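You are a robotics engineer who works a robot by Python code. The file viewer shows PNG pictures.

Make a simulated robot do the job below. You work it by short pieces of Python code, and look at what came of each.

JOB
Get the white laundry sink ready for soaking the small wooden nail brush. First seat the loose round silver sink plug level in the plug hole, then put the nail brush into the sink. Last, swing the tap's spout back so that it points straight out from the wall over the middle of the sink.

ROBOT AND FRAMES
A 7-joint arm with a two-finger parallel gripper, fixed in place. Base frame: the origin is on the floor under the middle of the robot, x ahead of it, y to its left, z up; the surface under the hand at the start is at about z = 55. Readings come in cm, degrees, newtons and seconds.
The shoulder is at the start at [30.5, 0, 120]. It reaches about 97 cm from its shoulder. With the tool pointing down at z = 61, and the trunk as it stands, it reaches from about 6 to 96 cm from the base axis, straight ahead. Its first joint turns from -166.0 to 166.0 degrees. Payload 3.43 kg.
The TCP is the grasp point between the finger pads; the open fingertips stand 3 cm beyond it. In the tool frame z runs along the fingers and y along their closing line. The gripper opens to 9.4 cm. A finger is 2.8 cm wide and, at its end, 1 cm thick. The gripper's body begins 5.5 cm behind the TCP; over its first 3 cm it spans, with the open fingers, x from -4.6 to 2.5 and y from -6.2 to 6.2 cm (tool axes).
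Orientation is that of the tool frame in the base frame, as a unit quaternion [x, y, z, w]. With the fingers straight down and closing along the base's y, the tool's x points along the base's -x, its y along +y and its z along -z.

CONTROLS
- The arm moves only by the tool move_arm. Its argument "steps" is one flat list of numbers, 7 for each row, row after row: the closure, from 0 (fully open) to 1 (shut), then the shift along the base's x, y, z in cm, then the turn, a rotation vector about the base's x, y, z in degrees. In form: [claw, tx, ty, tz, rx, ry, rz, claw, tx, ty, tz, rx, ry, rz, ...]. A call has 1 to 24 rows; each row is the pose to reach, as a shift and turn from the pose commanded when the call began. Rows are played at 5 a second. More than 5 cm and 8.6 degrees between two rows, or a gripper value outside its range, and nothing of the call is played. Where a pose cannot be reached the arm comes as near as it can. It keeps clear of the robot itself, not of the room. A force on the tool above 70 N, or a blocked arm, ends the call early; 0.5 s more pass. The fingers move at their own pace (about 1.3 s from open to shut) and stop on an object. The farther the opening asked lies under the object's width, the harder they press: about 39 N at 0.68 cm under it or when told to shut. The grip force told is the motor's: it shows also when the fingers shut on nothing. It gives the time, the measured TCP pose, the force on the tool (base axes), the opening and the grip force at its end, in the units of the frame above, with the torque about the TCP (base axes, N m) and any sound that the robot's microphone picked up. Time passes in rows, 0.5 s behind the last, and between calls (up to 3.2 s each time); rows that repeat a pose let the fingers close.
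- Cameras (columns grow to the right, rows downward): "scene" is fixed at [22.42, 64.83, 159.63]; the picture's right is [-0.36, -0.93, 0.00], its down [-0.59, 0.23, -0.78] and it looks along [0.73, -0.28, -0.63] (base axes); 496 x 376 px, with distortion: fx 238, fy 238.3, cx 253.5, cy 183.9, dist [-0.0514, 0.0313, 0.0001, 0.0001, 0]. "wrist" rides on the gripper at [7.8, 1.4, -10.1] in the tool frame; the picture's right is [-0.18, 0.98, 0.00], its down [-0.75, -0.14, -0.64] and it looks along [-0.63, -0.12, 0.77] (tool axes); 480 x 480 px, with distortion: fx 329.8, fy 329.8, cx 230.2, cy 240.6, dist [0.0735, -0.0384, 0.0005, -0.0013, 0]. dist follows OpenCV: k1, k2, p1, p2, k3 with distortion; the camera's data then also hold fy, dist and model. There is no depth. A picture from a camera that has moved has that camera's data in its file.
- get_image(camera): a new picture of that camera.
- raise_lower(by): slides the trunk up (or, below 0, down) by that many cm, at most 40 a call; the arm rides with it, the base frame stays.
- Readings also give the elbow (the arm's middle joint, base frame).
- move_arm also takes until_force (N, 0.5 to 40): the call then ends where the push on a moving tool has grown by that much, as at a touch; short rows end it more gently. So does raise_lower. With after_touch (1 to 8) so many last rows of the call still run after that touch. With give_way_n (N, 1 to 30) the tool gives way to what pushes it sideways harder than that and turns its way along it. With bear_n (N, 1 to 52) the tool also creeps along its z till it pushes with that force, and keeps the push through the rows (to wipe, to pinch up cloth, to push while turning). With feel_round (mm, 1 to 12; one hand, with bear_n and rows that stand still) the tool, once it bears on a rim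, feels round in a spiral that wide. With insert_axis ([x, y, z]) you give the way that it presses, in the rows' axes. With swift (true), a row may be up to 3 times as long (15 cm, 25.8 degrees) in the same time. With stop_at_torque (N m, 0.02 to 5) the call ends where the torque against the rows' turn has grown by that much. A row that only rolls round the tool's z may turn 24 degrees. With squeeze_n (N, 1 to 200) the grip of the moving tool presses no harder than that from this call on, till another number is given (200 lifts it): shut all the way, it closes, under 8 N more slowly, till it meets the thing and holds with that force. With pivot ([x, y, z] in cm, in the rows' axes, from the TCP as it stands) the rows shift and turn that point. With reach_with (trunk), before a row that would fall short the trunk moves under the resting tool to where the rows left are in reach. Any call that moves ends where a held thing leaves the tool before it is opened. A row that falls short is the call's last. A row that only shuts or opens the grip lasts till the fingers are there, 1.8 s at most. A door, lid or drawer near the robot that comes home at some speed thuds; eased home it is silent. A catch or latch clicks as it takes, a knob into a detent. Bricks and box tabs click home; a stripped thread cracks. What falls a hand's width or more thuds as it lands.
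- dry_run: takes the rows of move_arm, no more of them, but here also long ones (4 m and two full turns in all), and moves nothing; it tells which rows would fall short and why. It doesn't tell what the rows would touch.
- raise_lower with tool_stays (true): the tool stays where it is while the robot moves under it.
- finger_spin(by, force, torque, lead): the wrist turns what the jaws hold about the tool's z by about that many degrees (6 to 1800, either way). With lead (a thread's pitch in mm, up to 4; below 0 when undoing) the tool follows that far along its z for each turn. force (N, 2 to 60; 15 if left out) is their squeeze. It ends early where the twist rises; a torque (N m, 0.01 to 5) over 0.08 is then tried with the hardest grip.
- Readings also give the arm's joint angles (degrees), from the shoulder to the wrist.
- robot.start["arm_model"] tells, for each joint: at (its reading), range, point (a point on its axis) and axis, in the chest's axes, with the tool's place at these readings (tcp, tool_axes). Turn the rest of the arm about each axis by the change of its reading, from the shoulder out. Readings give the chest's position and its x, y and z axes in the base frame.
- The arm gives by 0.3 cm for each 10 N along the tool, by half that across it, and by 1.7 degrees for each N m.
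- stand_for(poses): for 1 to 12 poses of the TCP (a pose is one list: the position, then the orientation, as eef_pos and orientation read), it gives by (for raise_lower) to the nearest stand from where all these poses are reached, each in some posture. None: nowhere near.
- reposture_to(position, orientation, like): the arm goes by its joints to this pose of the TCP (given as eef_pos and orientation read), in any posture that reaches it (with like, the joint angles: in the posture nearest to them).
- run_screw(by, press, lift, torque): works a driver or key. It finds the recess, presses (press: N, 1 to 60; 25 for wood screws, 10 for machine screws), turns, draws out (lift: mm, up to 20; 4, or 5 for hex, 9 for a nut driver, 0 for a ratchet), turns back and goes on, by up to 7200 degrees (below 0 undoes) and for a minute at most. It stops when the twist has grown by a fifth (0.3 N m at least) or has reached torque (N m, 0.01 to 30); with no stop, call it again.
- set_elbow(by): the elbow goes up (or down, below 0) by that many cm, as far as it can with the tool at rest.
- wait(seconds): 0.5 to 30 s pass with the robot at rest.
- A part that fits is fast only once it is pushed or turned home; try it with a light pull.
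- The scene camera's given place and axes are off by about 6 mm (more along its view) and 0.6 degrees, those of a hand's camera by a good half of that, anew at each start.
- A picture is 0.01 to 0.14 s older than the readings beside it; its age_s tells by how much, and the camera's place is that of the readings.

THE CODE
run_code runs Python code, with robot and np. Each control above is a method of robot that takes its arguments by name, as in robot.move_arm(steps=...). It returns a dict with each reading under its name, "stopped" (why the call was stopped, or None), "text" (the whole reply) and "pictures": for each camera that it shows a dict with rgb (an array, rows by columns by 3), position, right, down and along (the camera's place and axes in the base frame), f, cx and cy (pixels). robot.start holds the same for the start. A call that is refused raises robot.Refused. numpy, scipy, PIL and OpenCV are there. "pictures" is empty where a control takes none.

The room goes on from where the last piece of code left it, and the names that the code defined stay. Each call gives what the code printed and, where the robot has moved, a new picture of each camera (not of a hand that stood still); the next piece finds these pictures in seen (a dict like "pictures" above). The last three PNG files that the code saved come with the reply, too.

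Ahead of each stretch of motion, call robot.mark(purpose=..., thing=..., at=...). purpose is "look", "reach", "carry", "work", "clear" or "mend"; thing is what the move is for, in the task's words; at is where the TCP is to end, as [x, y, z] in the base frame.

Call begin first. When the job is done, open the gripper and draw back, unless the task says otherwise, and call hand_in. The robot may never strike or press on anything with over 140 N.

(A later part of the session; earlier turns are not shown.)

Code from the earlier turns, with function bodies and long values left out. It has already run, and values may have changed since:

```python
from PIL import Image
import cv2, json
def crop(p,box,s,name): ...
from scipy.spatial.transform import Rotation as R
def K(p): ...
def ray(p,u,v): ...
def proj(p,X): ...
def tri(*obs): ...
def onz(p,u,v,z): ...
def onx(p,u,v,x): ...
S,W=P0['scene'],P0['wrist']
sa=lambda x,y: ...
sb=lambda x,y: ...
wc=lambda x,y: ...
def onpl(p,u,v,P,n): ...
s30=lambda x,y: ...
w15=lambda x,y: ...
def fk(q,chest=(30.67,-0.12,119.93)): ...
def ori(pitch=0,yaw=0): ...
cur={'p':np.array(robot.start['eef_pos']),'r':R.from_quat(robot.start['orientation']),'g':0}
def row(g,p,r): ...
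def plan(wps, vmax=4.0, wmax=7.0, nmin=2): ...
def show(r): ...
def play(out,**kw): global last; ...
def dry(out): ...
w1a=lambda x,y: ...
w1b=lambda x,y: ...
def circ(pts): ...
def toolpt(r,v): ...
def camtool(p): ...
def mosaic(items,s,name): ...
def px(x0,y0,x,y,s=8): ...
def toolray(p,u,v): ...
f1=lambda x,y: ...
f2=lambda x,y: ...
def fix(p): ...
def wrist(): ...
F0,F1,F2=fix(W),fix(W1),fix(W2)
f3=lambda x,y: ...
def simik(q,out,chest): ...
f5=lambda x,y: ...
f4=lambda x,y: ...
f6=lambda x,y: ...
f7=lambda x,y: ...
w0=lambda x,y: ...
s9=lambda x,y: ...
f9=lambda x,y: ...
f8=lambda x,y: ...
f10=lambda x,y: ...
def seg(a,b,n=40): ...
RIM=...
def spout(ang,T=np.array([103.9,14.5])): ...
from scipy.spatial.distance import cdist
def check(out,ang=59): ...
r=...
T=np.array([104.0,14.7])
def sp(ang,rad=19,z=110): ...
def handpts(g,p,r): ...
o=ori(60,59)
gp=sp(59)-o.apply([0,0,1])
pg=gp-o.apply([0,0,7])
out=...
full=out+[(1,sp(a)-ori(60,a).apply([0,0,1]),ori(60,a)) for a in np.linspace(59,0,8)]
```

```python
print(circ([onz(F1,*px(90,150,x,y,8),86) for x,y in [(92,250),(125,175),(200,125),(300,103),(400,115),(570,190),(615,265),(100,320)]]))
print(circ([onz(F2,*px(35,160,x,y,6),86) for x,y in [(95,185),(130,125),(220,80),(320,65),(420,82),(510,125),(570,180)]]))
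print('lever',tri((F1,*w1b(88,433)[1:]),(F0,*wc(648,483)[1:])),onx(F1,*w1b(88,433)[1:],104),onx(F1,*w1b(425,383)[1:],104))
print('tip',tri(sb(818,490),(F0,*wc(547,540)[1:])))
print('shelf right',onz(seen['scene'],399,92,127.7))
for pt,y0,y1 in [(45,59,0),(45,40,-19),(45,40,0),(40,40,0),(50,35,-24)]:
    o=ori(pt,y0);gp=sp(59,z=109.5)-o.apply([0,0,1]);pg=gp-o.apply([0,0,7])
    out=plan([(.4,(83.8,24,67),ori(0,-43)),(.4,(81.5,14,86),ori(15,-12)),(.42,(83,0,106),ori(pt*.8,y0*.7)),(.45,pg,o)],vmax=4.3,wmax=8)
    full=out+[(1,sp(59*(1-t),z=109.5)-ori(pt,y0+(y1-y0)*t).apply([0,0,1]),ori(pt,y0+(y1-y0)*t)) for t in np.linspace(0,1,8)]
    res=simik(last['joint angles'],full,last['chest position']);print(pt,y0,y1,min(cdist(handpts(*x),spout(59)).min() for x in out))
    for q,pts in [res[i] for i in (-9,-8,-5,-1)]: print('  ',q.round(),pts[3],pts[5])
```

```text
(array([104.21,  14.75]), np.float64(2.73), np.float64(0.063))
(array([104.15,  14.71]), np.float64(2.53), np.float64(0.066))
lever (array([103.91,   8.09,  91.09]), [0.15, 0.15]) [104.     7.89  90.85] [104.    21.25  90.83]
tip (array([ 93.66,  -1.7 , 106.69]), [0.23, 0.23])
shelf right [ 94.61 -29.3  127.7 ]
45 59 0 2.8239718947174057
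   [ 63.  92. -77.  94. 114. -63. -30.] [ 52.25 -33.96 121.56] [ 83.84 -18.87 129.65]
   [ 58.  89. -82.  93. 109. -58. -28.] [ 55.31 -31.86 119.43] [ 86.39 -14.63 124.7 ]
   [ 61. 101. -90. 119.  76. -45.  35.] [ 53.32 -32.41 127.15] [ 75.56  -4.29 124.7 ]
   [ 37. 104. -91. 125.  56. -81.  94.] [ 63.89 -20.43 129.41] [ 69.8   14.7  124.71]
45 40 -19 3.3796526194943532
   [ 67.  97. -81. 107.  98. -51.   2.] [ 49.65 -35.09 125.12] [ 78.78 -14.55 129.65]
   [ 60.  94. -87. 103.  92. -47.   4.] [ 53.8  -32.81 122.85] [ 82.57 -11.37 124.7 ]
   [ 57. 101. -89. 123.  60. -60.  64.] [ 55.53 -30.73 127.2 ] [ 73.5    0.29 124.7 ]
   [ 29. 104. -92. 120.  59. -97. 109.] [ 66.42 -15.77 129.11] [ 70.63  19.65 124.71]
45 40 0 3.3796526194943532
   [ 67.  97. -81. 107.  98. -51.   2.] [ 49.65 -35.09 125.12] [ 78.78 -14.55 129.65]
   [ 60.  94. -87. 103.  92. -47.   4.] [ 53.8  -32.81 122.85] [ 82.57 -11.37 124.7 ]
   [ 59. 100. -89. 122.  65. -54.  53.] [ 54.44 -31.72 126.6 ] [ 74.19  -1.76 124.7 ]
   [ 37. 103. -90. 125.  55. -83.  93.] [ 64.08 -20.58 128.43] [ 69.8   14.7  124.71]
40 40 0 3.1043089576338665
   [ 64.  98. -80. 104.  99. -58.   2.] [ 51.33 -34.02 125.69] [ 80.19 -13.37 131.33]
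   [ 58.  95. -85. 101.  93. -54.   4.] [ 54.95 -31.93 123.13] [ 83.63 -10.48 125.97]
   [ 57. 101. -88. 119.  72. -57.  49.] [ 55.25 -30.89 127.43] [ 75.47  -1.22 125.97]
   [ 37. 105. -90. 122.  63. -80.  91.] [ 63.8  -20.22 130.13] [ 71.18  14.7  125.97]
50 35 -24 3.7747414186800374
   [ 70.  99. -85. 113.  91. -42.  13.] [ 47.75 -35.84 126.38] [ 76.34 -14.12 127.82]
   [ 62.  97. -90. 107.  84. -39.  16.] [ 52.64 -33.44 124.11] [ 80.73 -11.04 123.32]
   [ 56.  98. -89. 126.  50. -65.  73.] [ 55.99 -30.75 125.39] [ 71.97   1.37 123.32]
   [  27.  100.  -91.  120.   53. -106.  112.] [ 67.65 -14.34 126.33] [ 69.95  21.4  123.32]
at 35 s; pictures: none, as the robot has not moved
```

```python
T=np.array([104.1,14.7])
robot.mark(purpose='clear',thing='nail brush',at=[83.9,24.3,64])
p=cur['p'].copy();rr=cur['r']
r=play([(.38,p,rr),(.38,p+[0,0,.8],rr),(.38,p+[0,0,2.6],rr),(.38,p+[-.1,-.2,5.2],rr)])
o=ori(45,43);gp=sp(58,19.3,109.8)-o.apply([0,0,1]);pg=gp-o.apply([0,0,7.5])
robot.mark(purpose='reach',thing="tap's spout",at=gp.round(1).tolist())
out=plan([(.4,(81.5,14,86),ori(15,-12)),(.42,(82.5,0,106),ori(36,30)),(.45,pg,o)],vmax=4.3,wmax=8);dry(out);check(out,58)
print(min(cdist(handpts(*x),spout(58,T)).min() for x in out))
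r=play(out)
F12=wrist();print(F12['tp']);S12=robot.get_image(camera='scene')['pictures']['scene']
crop(F12,(100,60,400,330),3,'a.png')
crop(S12,(240,90,400,290),5,'b.png')
```

```text
t: 37.1
eef_pos: [83.73, 24.25, 64.08]
orientation: [0.384, 0.923, -0.003, 0.001]
ft_force: [-0.3, -0.4, 0.1]
wrist_torque: [0.03, -0.03, -0.01]
grip_width: 5.87
finger_force: 0.1
joint angles: [11.3, 61.3, -102.6, 66.3, 66.7, -68.5, 108.0]
elbow: [65.4, -3.03, 99.3]
joints allow a turn about the tool's z of: [70.0, -280.0]
trunk travel left (down, up): [-31.0, 18.0]
chest position: [30.64, 0.04, 119.33]
chest axes: [[1.0, 0.0001, -0.0017], [-0.0001, 1.0, -0.0004], [0.0017, 0.0004, 1.0]]
17 every row is in reach
arm-rim 13.6 hand-rim 13.6 spout 6.6 [ 67.  97. -80. 106. 102. -53.  -4.] [ 49.3  -35.33 124.89]
4.1479272530690965
t: 41.6
eef_pos: [89.59, -5.66, 115.77]
orientation: [-0.34, 0.858, 0.143, 0.357]
ft_force: [0.3, 0.6, 0.2]
wrist_torque: [-0.04, -0.01, -0.02]
grip_width: 5.22
finger_force: 0.1
joint angles: [67.4, 96.1, -79.2, 106.4, 101.7, -53.5, -3.6]
elbow: [49.33, -35.65, 124.69]
joints allow a turn about the tool's z of: [170.0, -170.0]
trunk travel left (down, up): [-31.0, 18.0]
chest position: [30.64, -0.03, 119.25]
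chest axes: [[1.0, 0.0, -0.0015], [0.0, 1.0, 0.0005], [0.0015, -0.0005, 1.0]]
[ 89.56  -5.75 115.46]
at 42 s; pictures: scene, wrist, a.png, b.png
```

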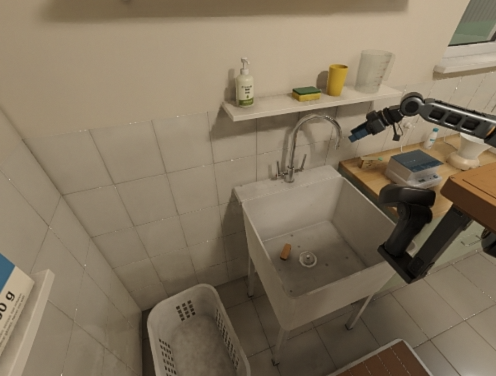

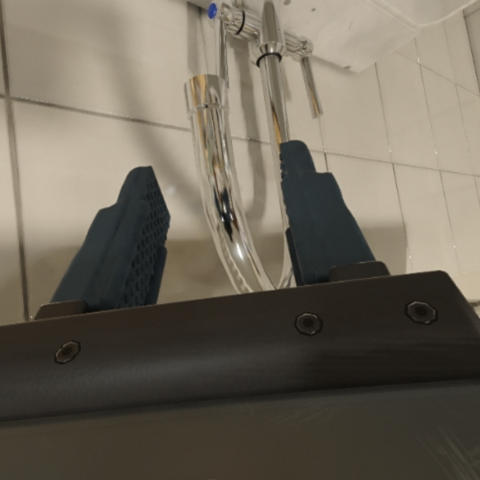

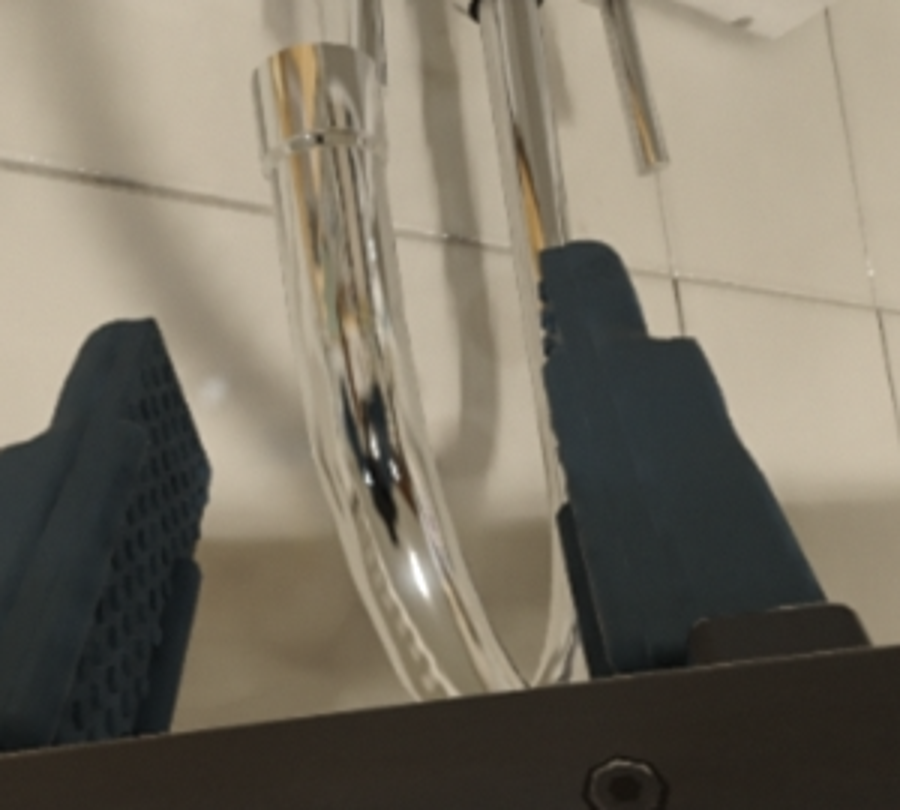

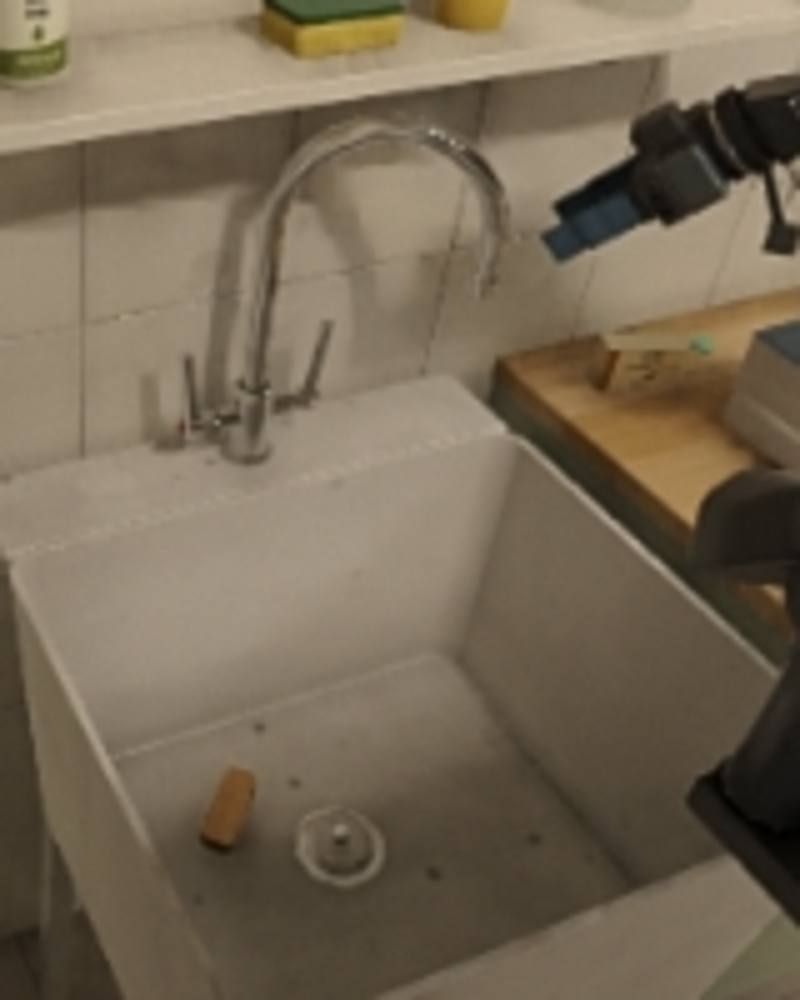

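```python
f12=lambda x,y:(F12,*px(100,60,x,y,3))
crop(W,(255,255,295,295),20,'a.png')
X,e=tri(f12(313,68),(F0,*wc(547,541)[1:]),sb(818,490));print('tip',X,e)
X2,e=tri(f12(313,68),(F0,*wc(547,541)[1:]));print('tip',X2,e)
for Y in (X,X2):
    d=Y[:2]-T;print(np.linalg.norm(d),np.degrees(np.arctan2(-d[1],-d[0])))
print('collar',tri((F12,269,59),sb(360,668)),onx(F12,269,59,104.1))
n=np.array([np.sin(np.radians(58)),-np.cos(np.radians(58)),0]);n2=np.array([np.cos(np.radians(43)),np.sin(np.radians(43)),0])
for c in [(252,72),(374,62),(283,270),(398,258),(310,440),(428,430)]: print(c,onpl(*f12(*c),X,n2))
im=cv2.resize(F12['rgb'],None,fx=2,fy=2,interpolation=cv2.INTER_CUBIC)
for u,v in proj(F12,spout(58,T)): cv2.circle(im,(int(2*u+.5),int(2*v+.5)),3,(255,0,0),-1)
Image.fromarray(im[:640]).save('b.png')
```

```text
tip [ 94.18  -2.   106.31] [0.19, 0.38, 0.31]
tip [ 94.97  -1.67 105.79] [0.01, 0.01]
19.42299506998298 59.275073493834114
18.74691878333558 60.85161253550173
collar (array([103.87,  14.04,  94.24]), [0.04, 0.04]) [104.1   14.32  93.96]
(252, 72) [ 95.12  -3.01 106.11]
(374, 62) [ 93.5   -1.27 106.4 ]
(283, 270) [ 95.06  -2.94 110.09]
(398, 258) [ 93.54  -1.32 110.25]
(310, 440) [ 95.    -2.88 113.44]
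(428, 430) [ 93.47  -1.24 113.61]
at 42 s; pictures: a.png, b.png
```

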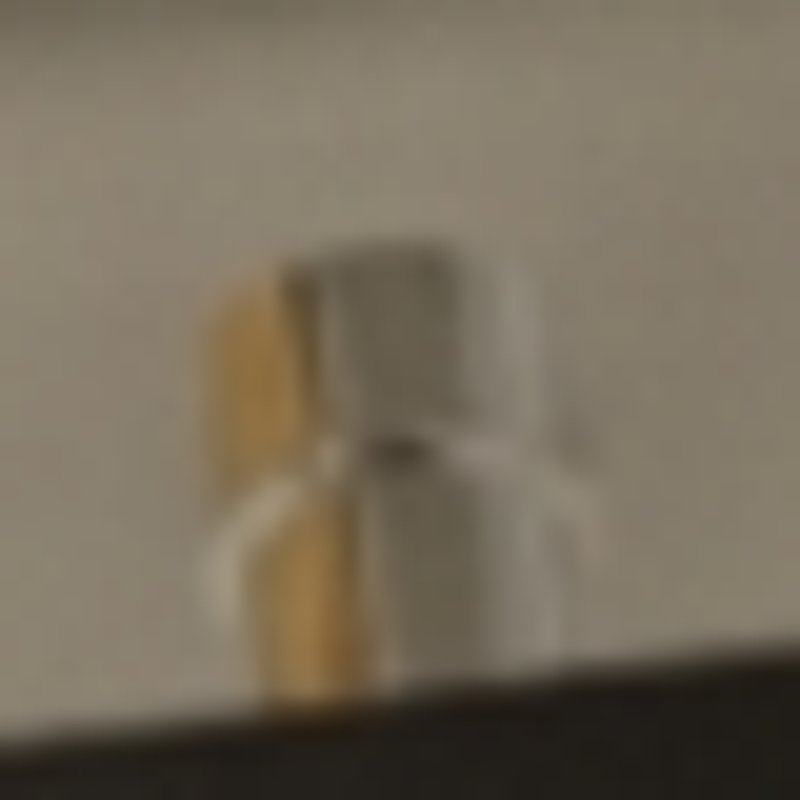

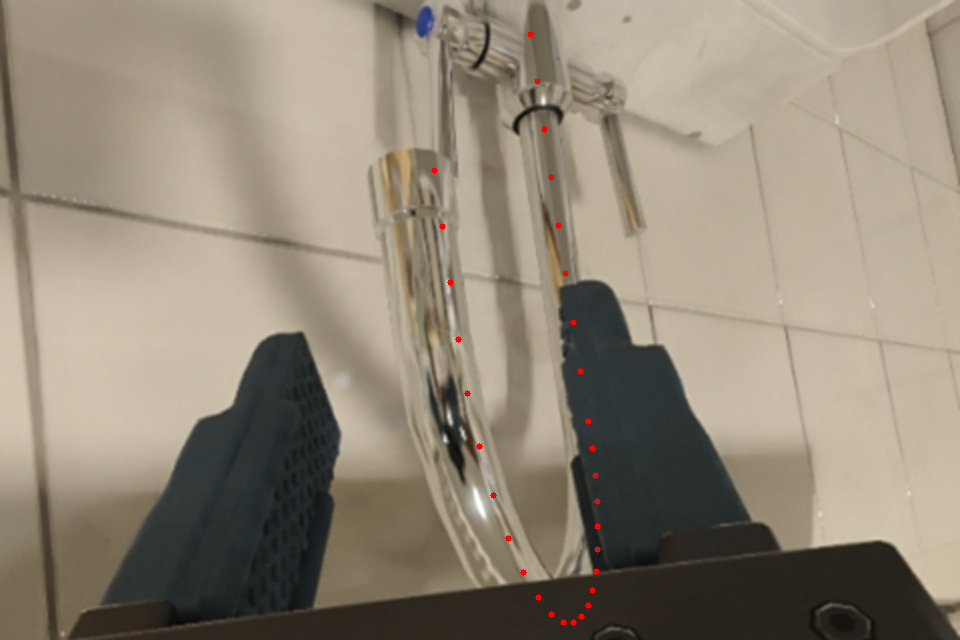

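```python
T=np.array([104.1,14.6])
o=ori(45,43);gp=sp(60,19.1,110)-o.apply([0,0,1]);print(gp)
out=plan([(.5,gp,o)],vmax=2.2)+[(1,gp,o)]
r=play(out,squeeze_n=10)
F13=wrist();print(F13['tp'])
crop(F13,(100,20,400,330),3,'a.png')
```

```text
[ 94.03  -2.42 110.71]
t: 44.9
eef_pos: [94.06, -2.41, 110.73]
orientation: [-0.34, 0.859, 0.144, 0.355]
ft_force: [-0.3, 0.0, 1.8]
wrist_torque: [-0.01, -0.01, -0.03]
grip_width: 2.64
finger_force: 11.6
joint angles: [59.9, 93.2, -84.4, 100.7, 96.6, -49.8, -2.9]
elbow: [54.1, -32.85, 121.91]
joints allow a turn about the tool's z of: [190.0, -170.0]
trunk travel left (down, up): [-31.0, 18.0]
chest position: [30.64, 0.01, 119.34]
chest axes: [[1.0, 0.0, -0.0015], [0.0, 1.0, 0.0004], [0.0015, -0.0004, 1.0]]
[ 94.13  -2.48 110.57]
at 45 s; pictures: scene, wrist, a.png
```

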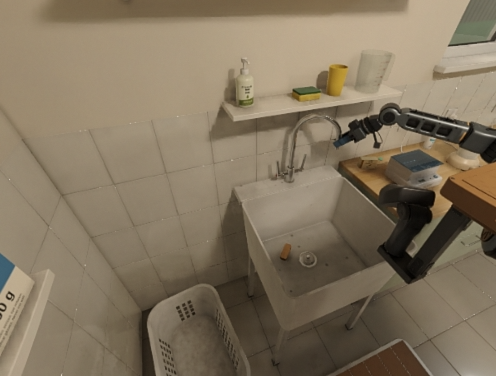

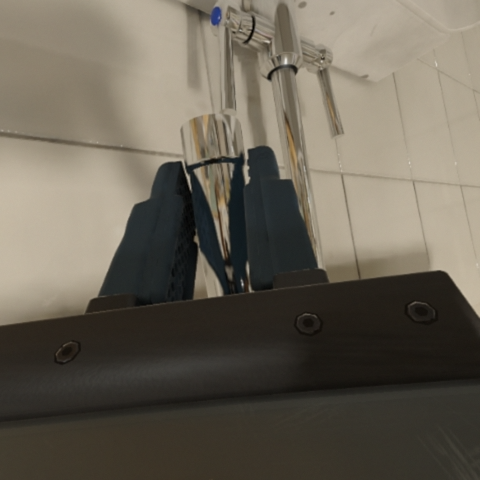

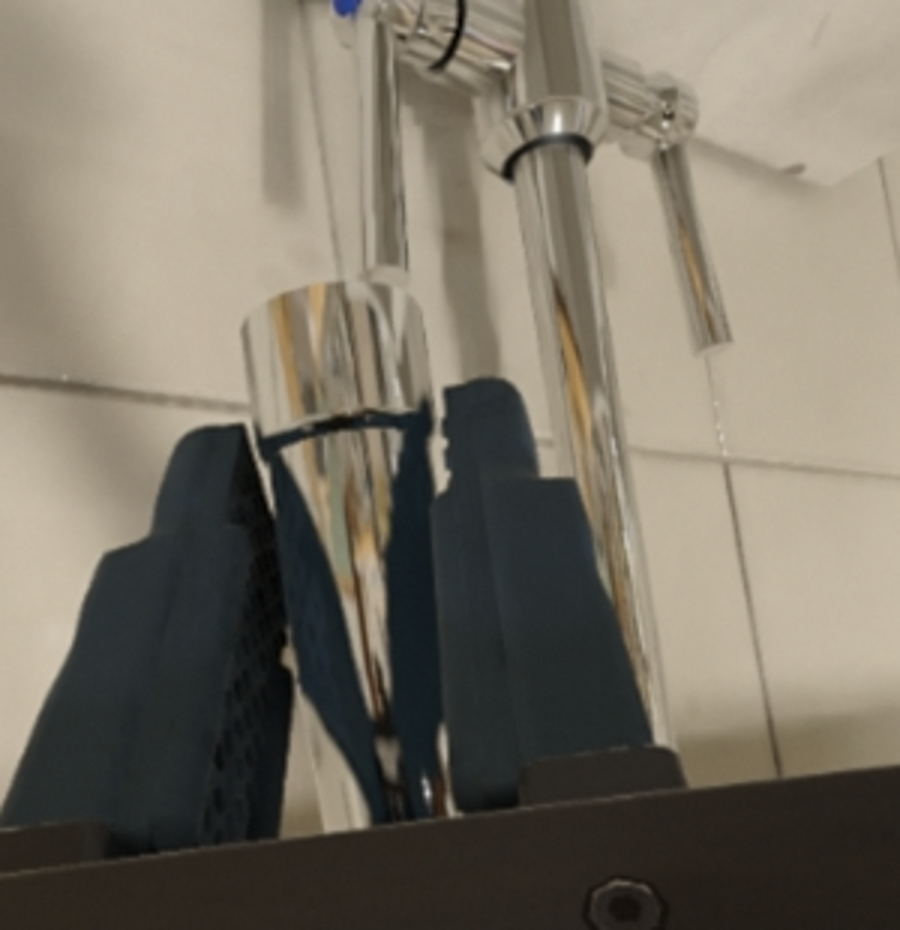

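```python
f13=lambda x,y:(F13,*px(100,20,x,y,3))
X,e=tri(f12(313,68),f13(332,318));d=X[:2]-T;print('tip',X,e,np.linalg.norm(d),np.degrees(np.arctan2(-d[1],-d[0])))
robot.mark(purpose='work',thing="tap's spout",at=[84.3,14.8,110.7])
n=20;v=np.minimum(1,np.minimum(np.arange(1,n+1),np.arange(n,0,-1))/4.);u=np.cumsum(v)/v.sum()
T3=np.r_[T,110];out=[]
for t in u:
    Rz=R.from_euler('z',-60*t,degrees=True);out.append((1,T3+Rz.apply(cur['p']-T3),Rz*cur['r']))
dry(out)
r=play(out)
F14=wrist();print(F14['tp']);S14=robot.get_image(camera='scene')['pictures']['scene']
crop(F14,(100,0,400,310),3,'a.png')
crop(S14,(240,90,400,290),5,'b.png')
```

```text
tip [ 92.57  -3.36 107.55] [0.01, 0.01] 21.34189645255476 57.3141653624923
20 every row is in reach
t: 49.4
eef_pos: [83.84, 14.91, 110.66]
orientation: [0.136, 0.913, -0.056, 0.38]
ft_force: [-15.4, -1.2, 3.1]
wrist_torque: [-0.13, -0.15, -0.22]
grip_width: 2.32
finger_force: 10.5
joint angles: [30.2, 106.1, -91.6, 121.3, 60.1, -94.8, 108.7]
elbow: [65.74, -16.08, 130.41]
joints allow a turn about the tool's z of: [80.0, -70.0]
trunk travel left (down, up): [-31.0, 18.0]
chest position: [30.69, -0.01, 119.37]
chest axes: [[1.0, 0.0001, -0.001], [-0.0001, 1.0, 0.0], [0.001, 0.0, 1.0]]
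[ 83.85  14.97 110.54]
at 49 s; pictures: scene, wrist, a.png, b.png
```

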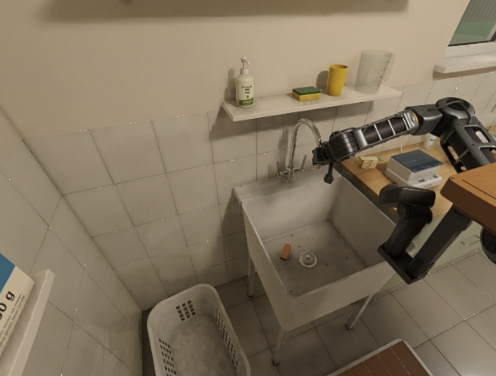

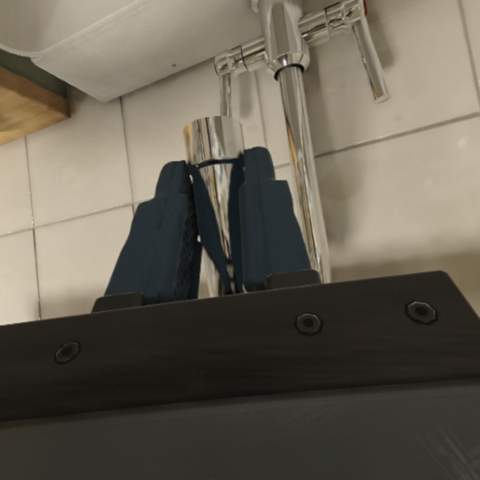

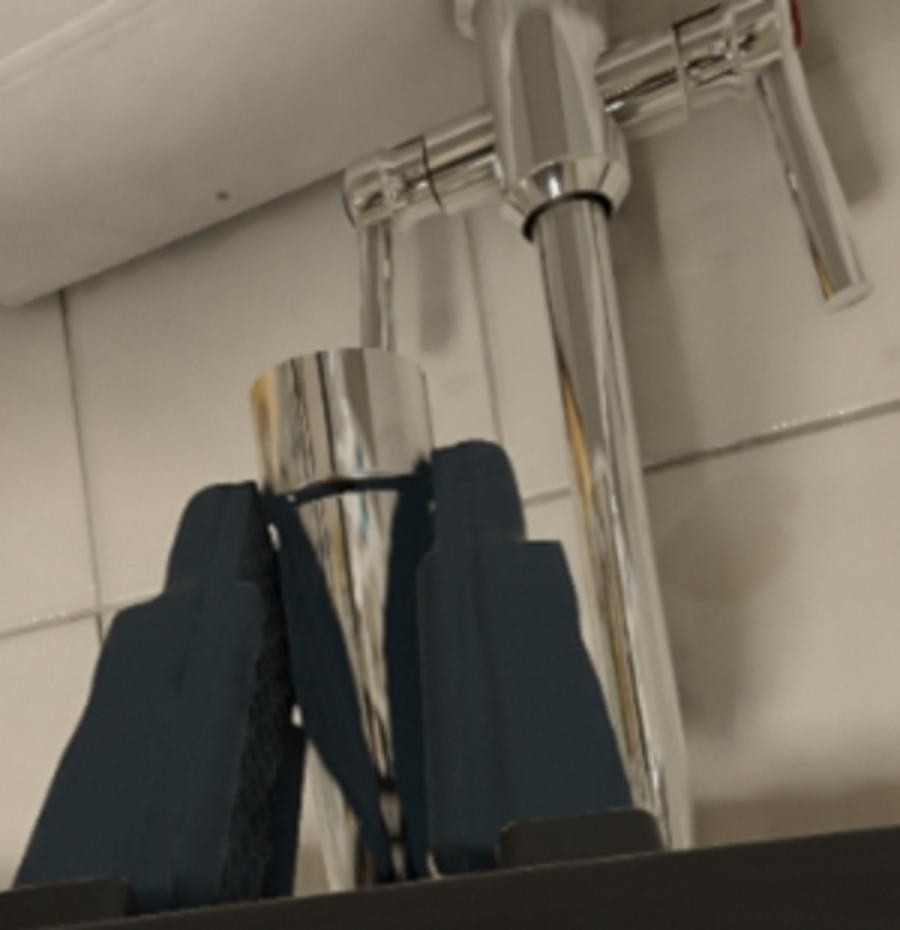

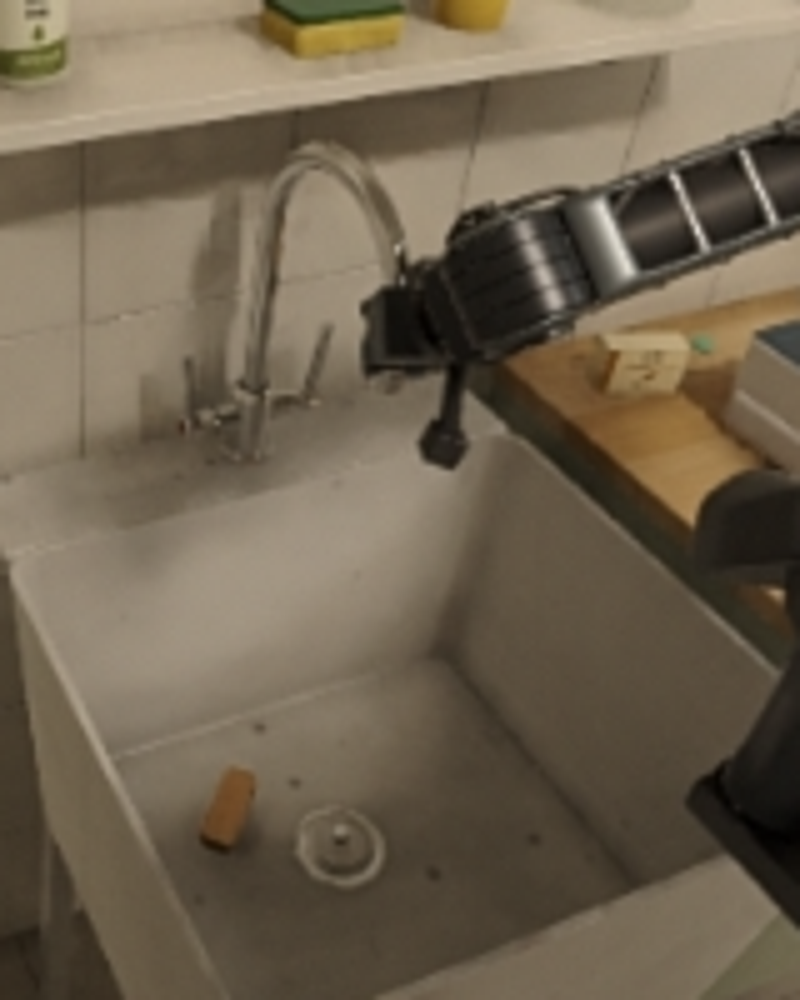

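```python
f14=lambda x,y:(F14,*px(100,0,x,y,3))
C,e=tri((F12,269,61),f13(550,165),f14(569,222));print('collar',C,e)
X,e=tri(f14(338,380),(S14,*px(240,90,393,382,5)));print('tip',X,e)
for x in (84.2,84.7,85.2):
    Y=onx(*f14(338,380),x);Cc=onx(*f14(569,222),C[0]);print(Y,Cc,np.degrees(np.arctan2(Cc[1]-Y[1],Cc[0]-Y[0])),F14['tr'].inv().apply(Y-F14['tp']))
print('wall line',onz(F14,104,101,86),onz(F14,212,58,86))
```

```text
collar [104.65  14.92  93.82] [0.12, 0.16, 0.05]
tip [ 82.97  15.26 107.7 ] [0.61, 0.61]
[ 84.2   15.09 106.61] [104.65  14.91  93.77] -0.5100436038826194 [2.57 0.21 2.98]
[ 84.7   14.87 106.36] [104.65  14.91  93.77] 0.12405818422967883 [2.37 0.14 3.55]
[ 85.2   14.64 106.11] [104.65  14.91  93.77] 0.7907324122758529 [2.16 0.07 4.11]
wall line [108.08 -11.85  86.  ] [108.64   5.26  86.  ]
at 49 s; pictures: none, as the robot has not moved
```

```python
rr=cur['r'];p=cur['p']+[-0.35,0,0];end=p-rr.apply([0,0,12])+[0,-0.3,0]
robot.mark(purpose='clear',thing="tap's spout",at=end.round(1).tolist())
pre=[(1,p,rr),(.35,p,rr)]
sv=dict(cur);cur.update(p=p,g=.35);out=pre+plan([(0,end,rr)],vmax=2.5);cur.update(sv)
dry(out)
r=play(out)
F15=wrist();print(F15['tp']);S15=robot.get_image(camera='scene')['pictures']['scene']
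im=cv2.resize(F15['rgb'],None,fx=2,fy=2,interpolation=cv2.INTER_CUBIC)
for u,v in proj(F15,spout(0,np.array([104.3,14.85]))): cv2.circle(im,(int(2*u+.5),int(2*v+.5)),3,(255,0,0),-1)
Image.fromarray(im[:640]).save('a.png')
crop(S15,(215,45,455,315),4,'b.png')
```

```text
9 every row is in reach
t: 52.7
eef_pos: [75.7, 16.95, 119.2]
orientation: [0.136, 0.914, -0.055, 0.377]
ft_force: [-0.4, -0.5, -0.4]
wrist_torque: [0.05, 0.01, -0.01]
grip_width: 9.16
finger_force: 0.1
joint angles: [29.3, 113.4, -79.0, 128.3, 74.4, -103.9, 114.0]
elbow: [64.46, -14.9, 136.02]
joints allow a turn about the tool's z of: [60.0, -40.0]
trunk travel left (down, up): [-31.0, 18.0]
chest position: [30.73, 0.07, 119.36]
chest axes: [[1.0, 0.0, -0.0015], [0.0, 1.0, -0.0001], [0.0015, 0.0001, 1.0]]
[ 75.71  16.87 118.99]
at 53 s; pictures: scene, wrist, a.png, b.png
```

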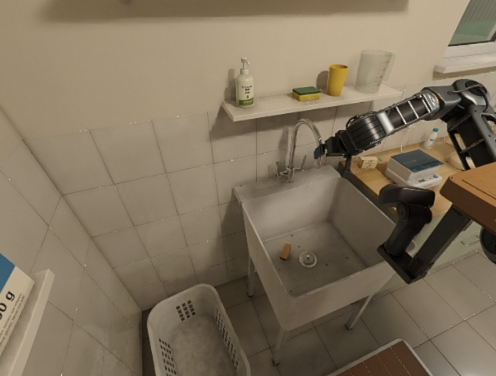

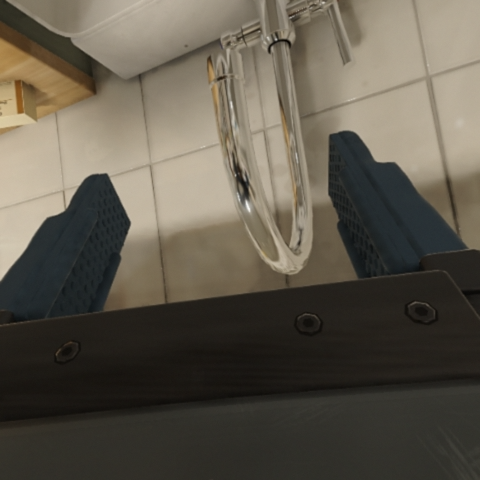

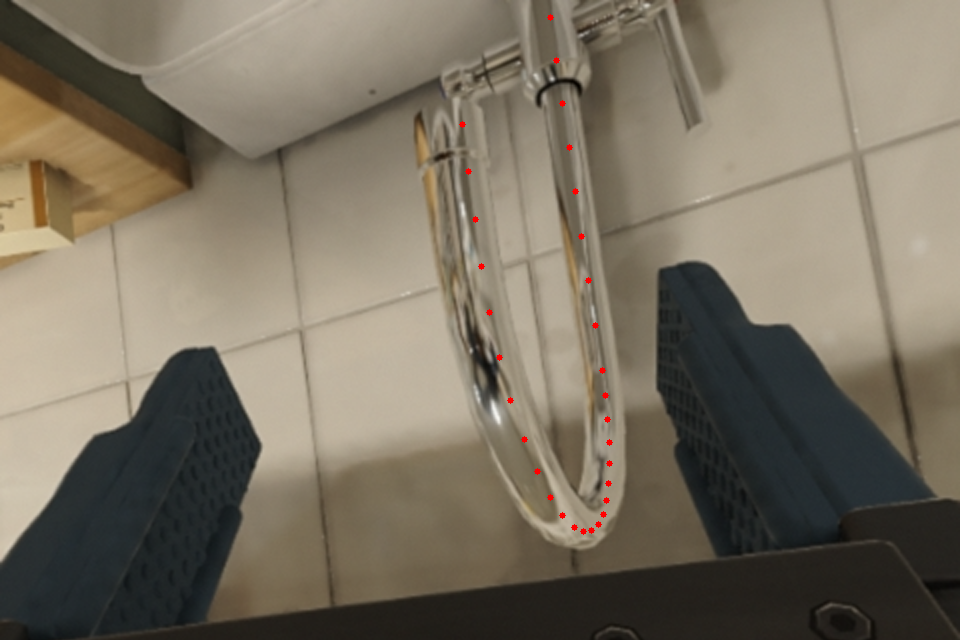

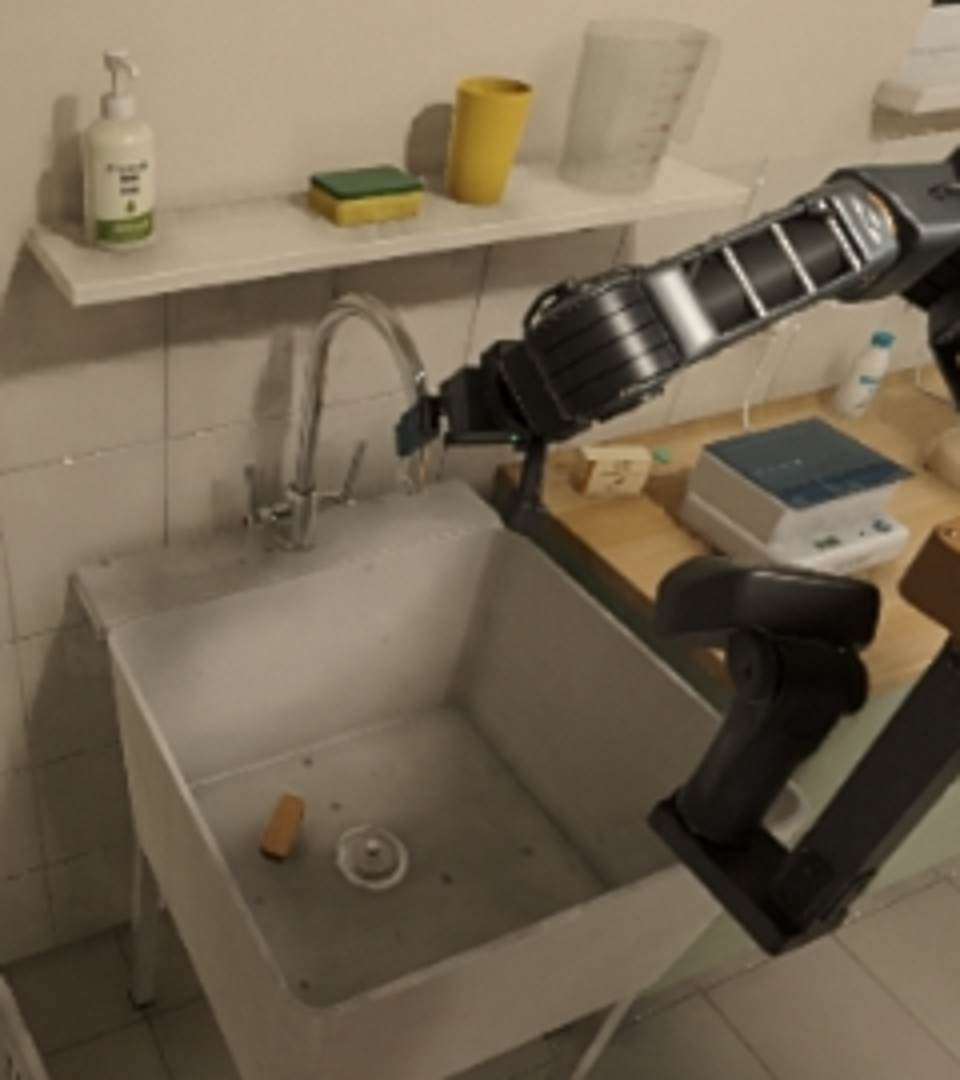

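Request:
hand_in()

```text
Handed in.
```

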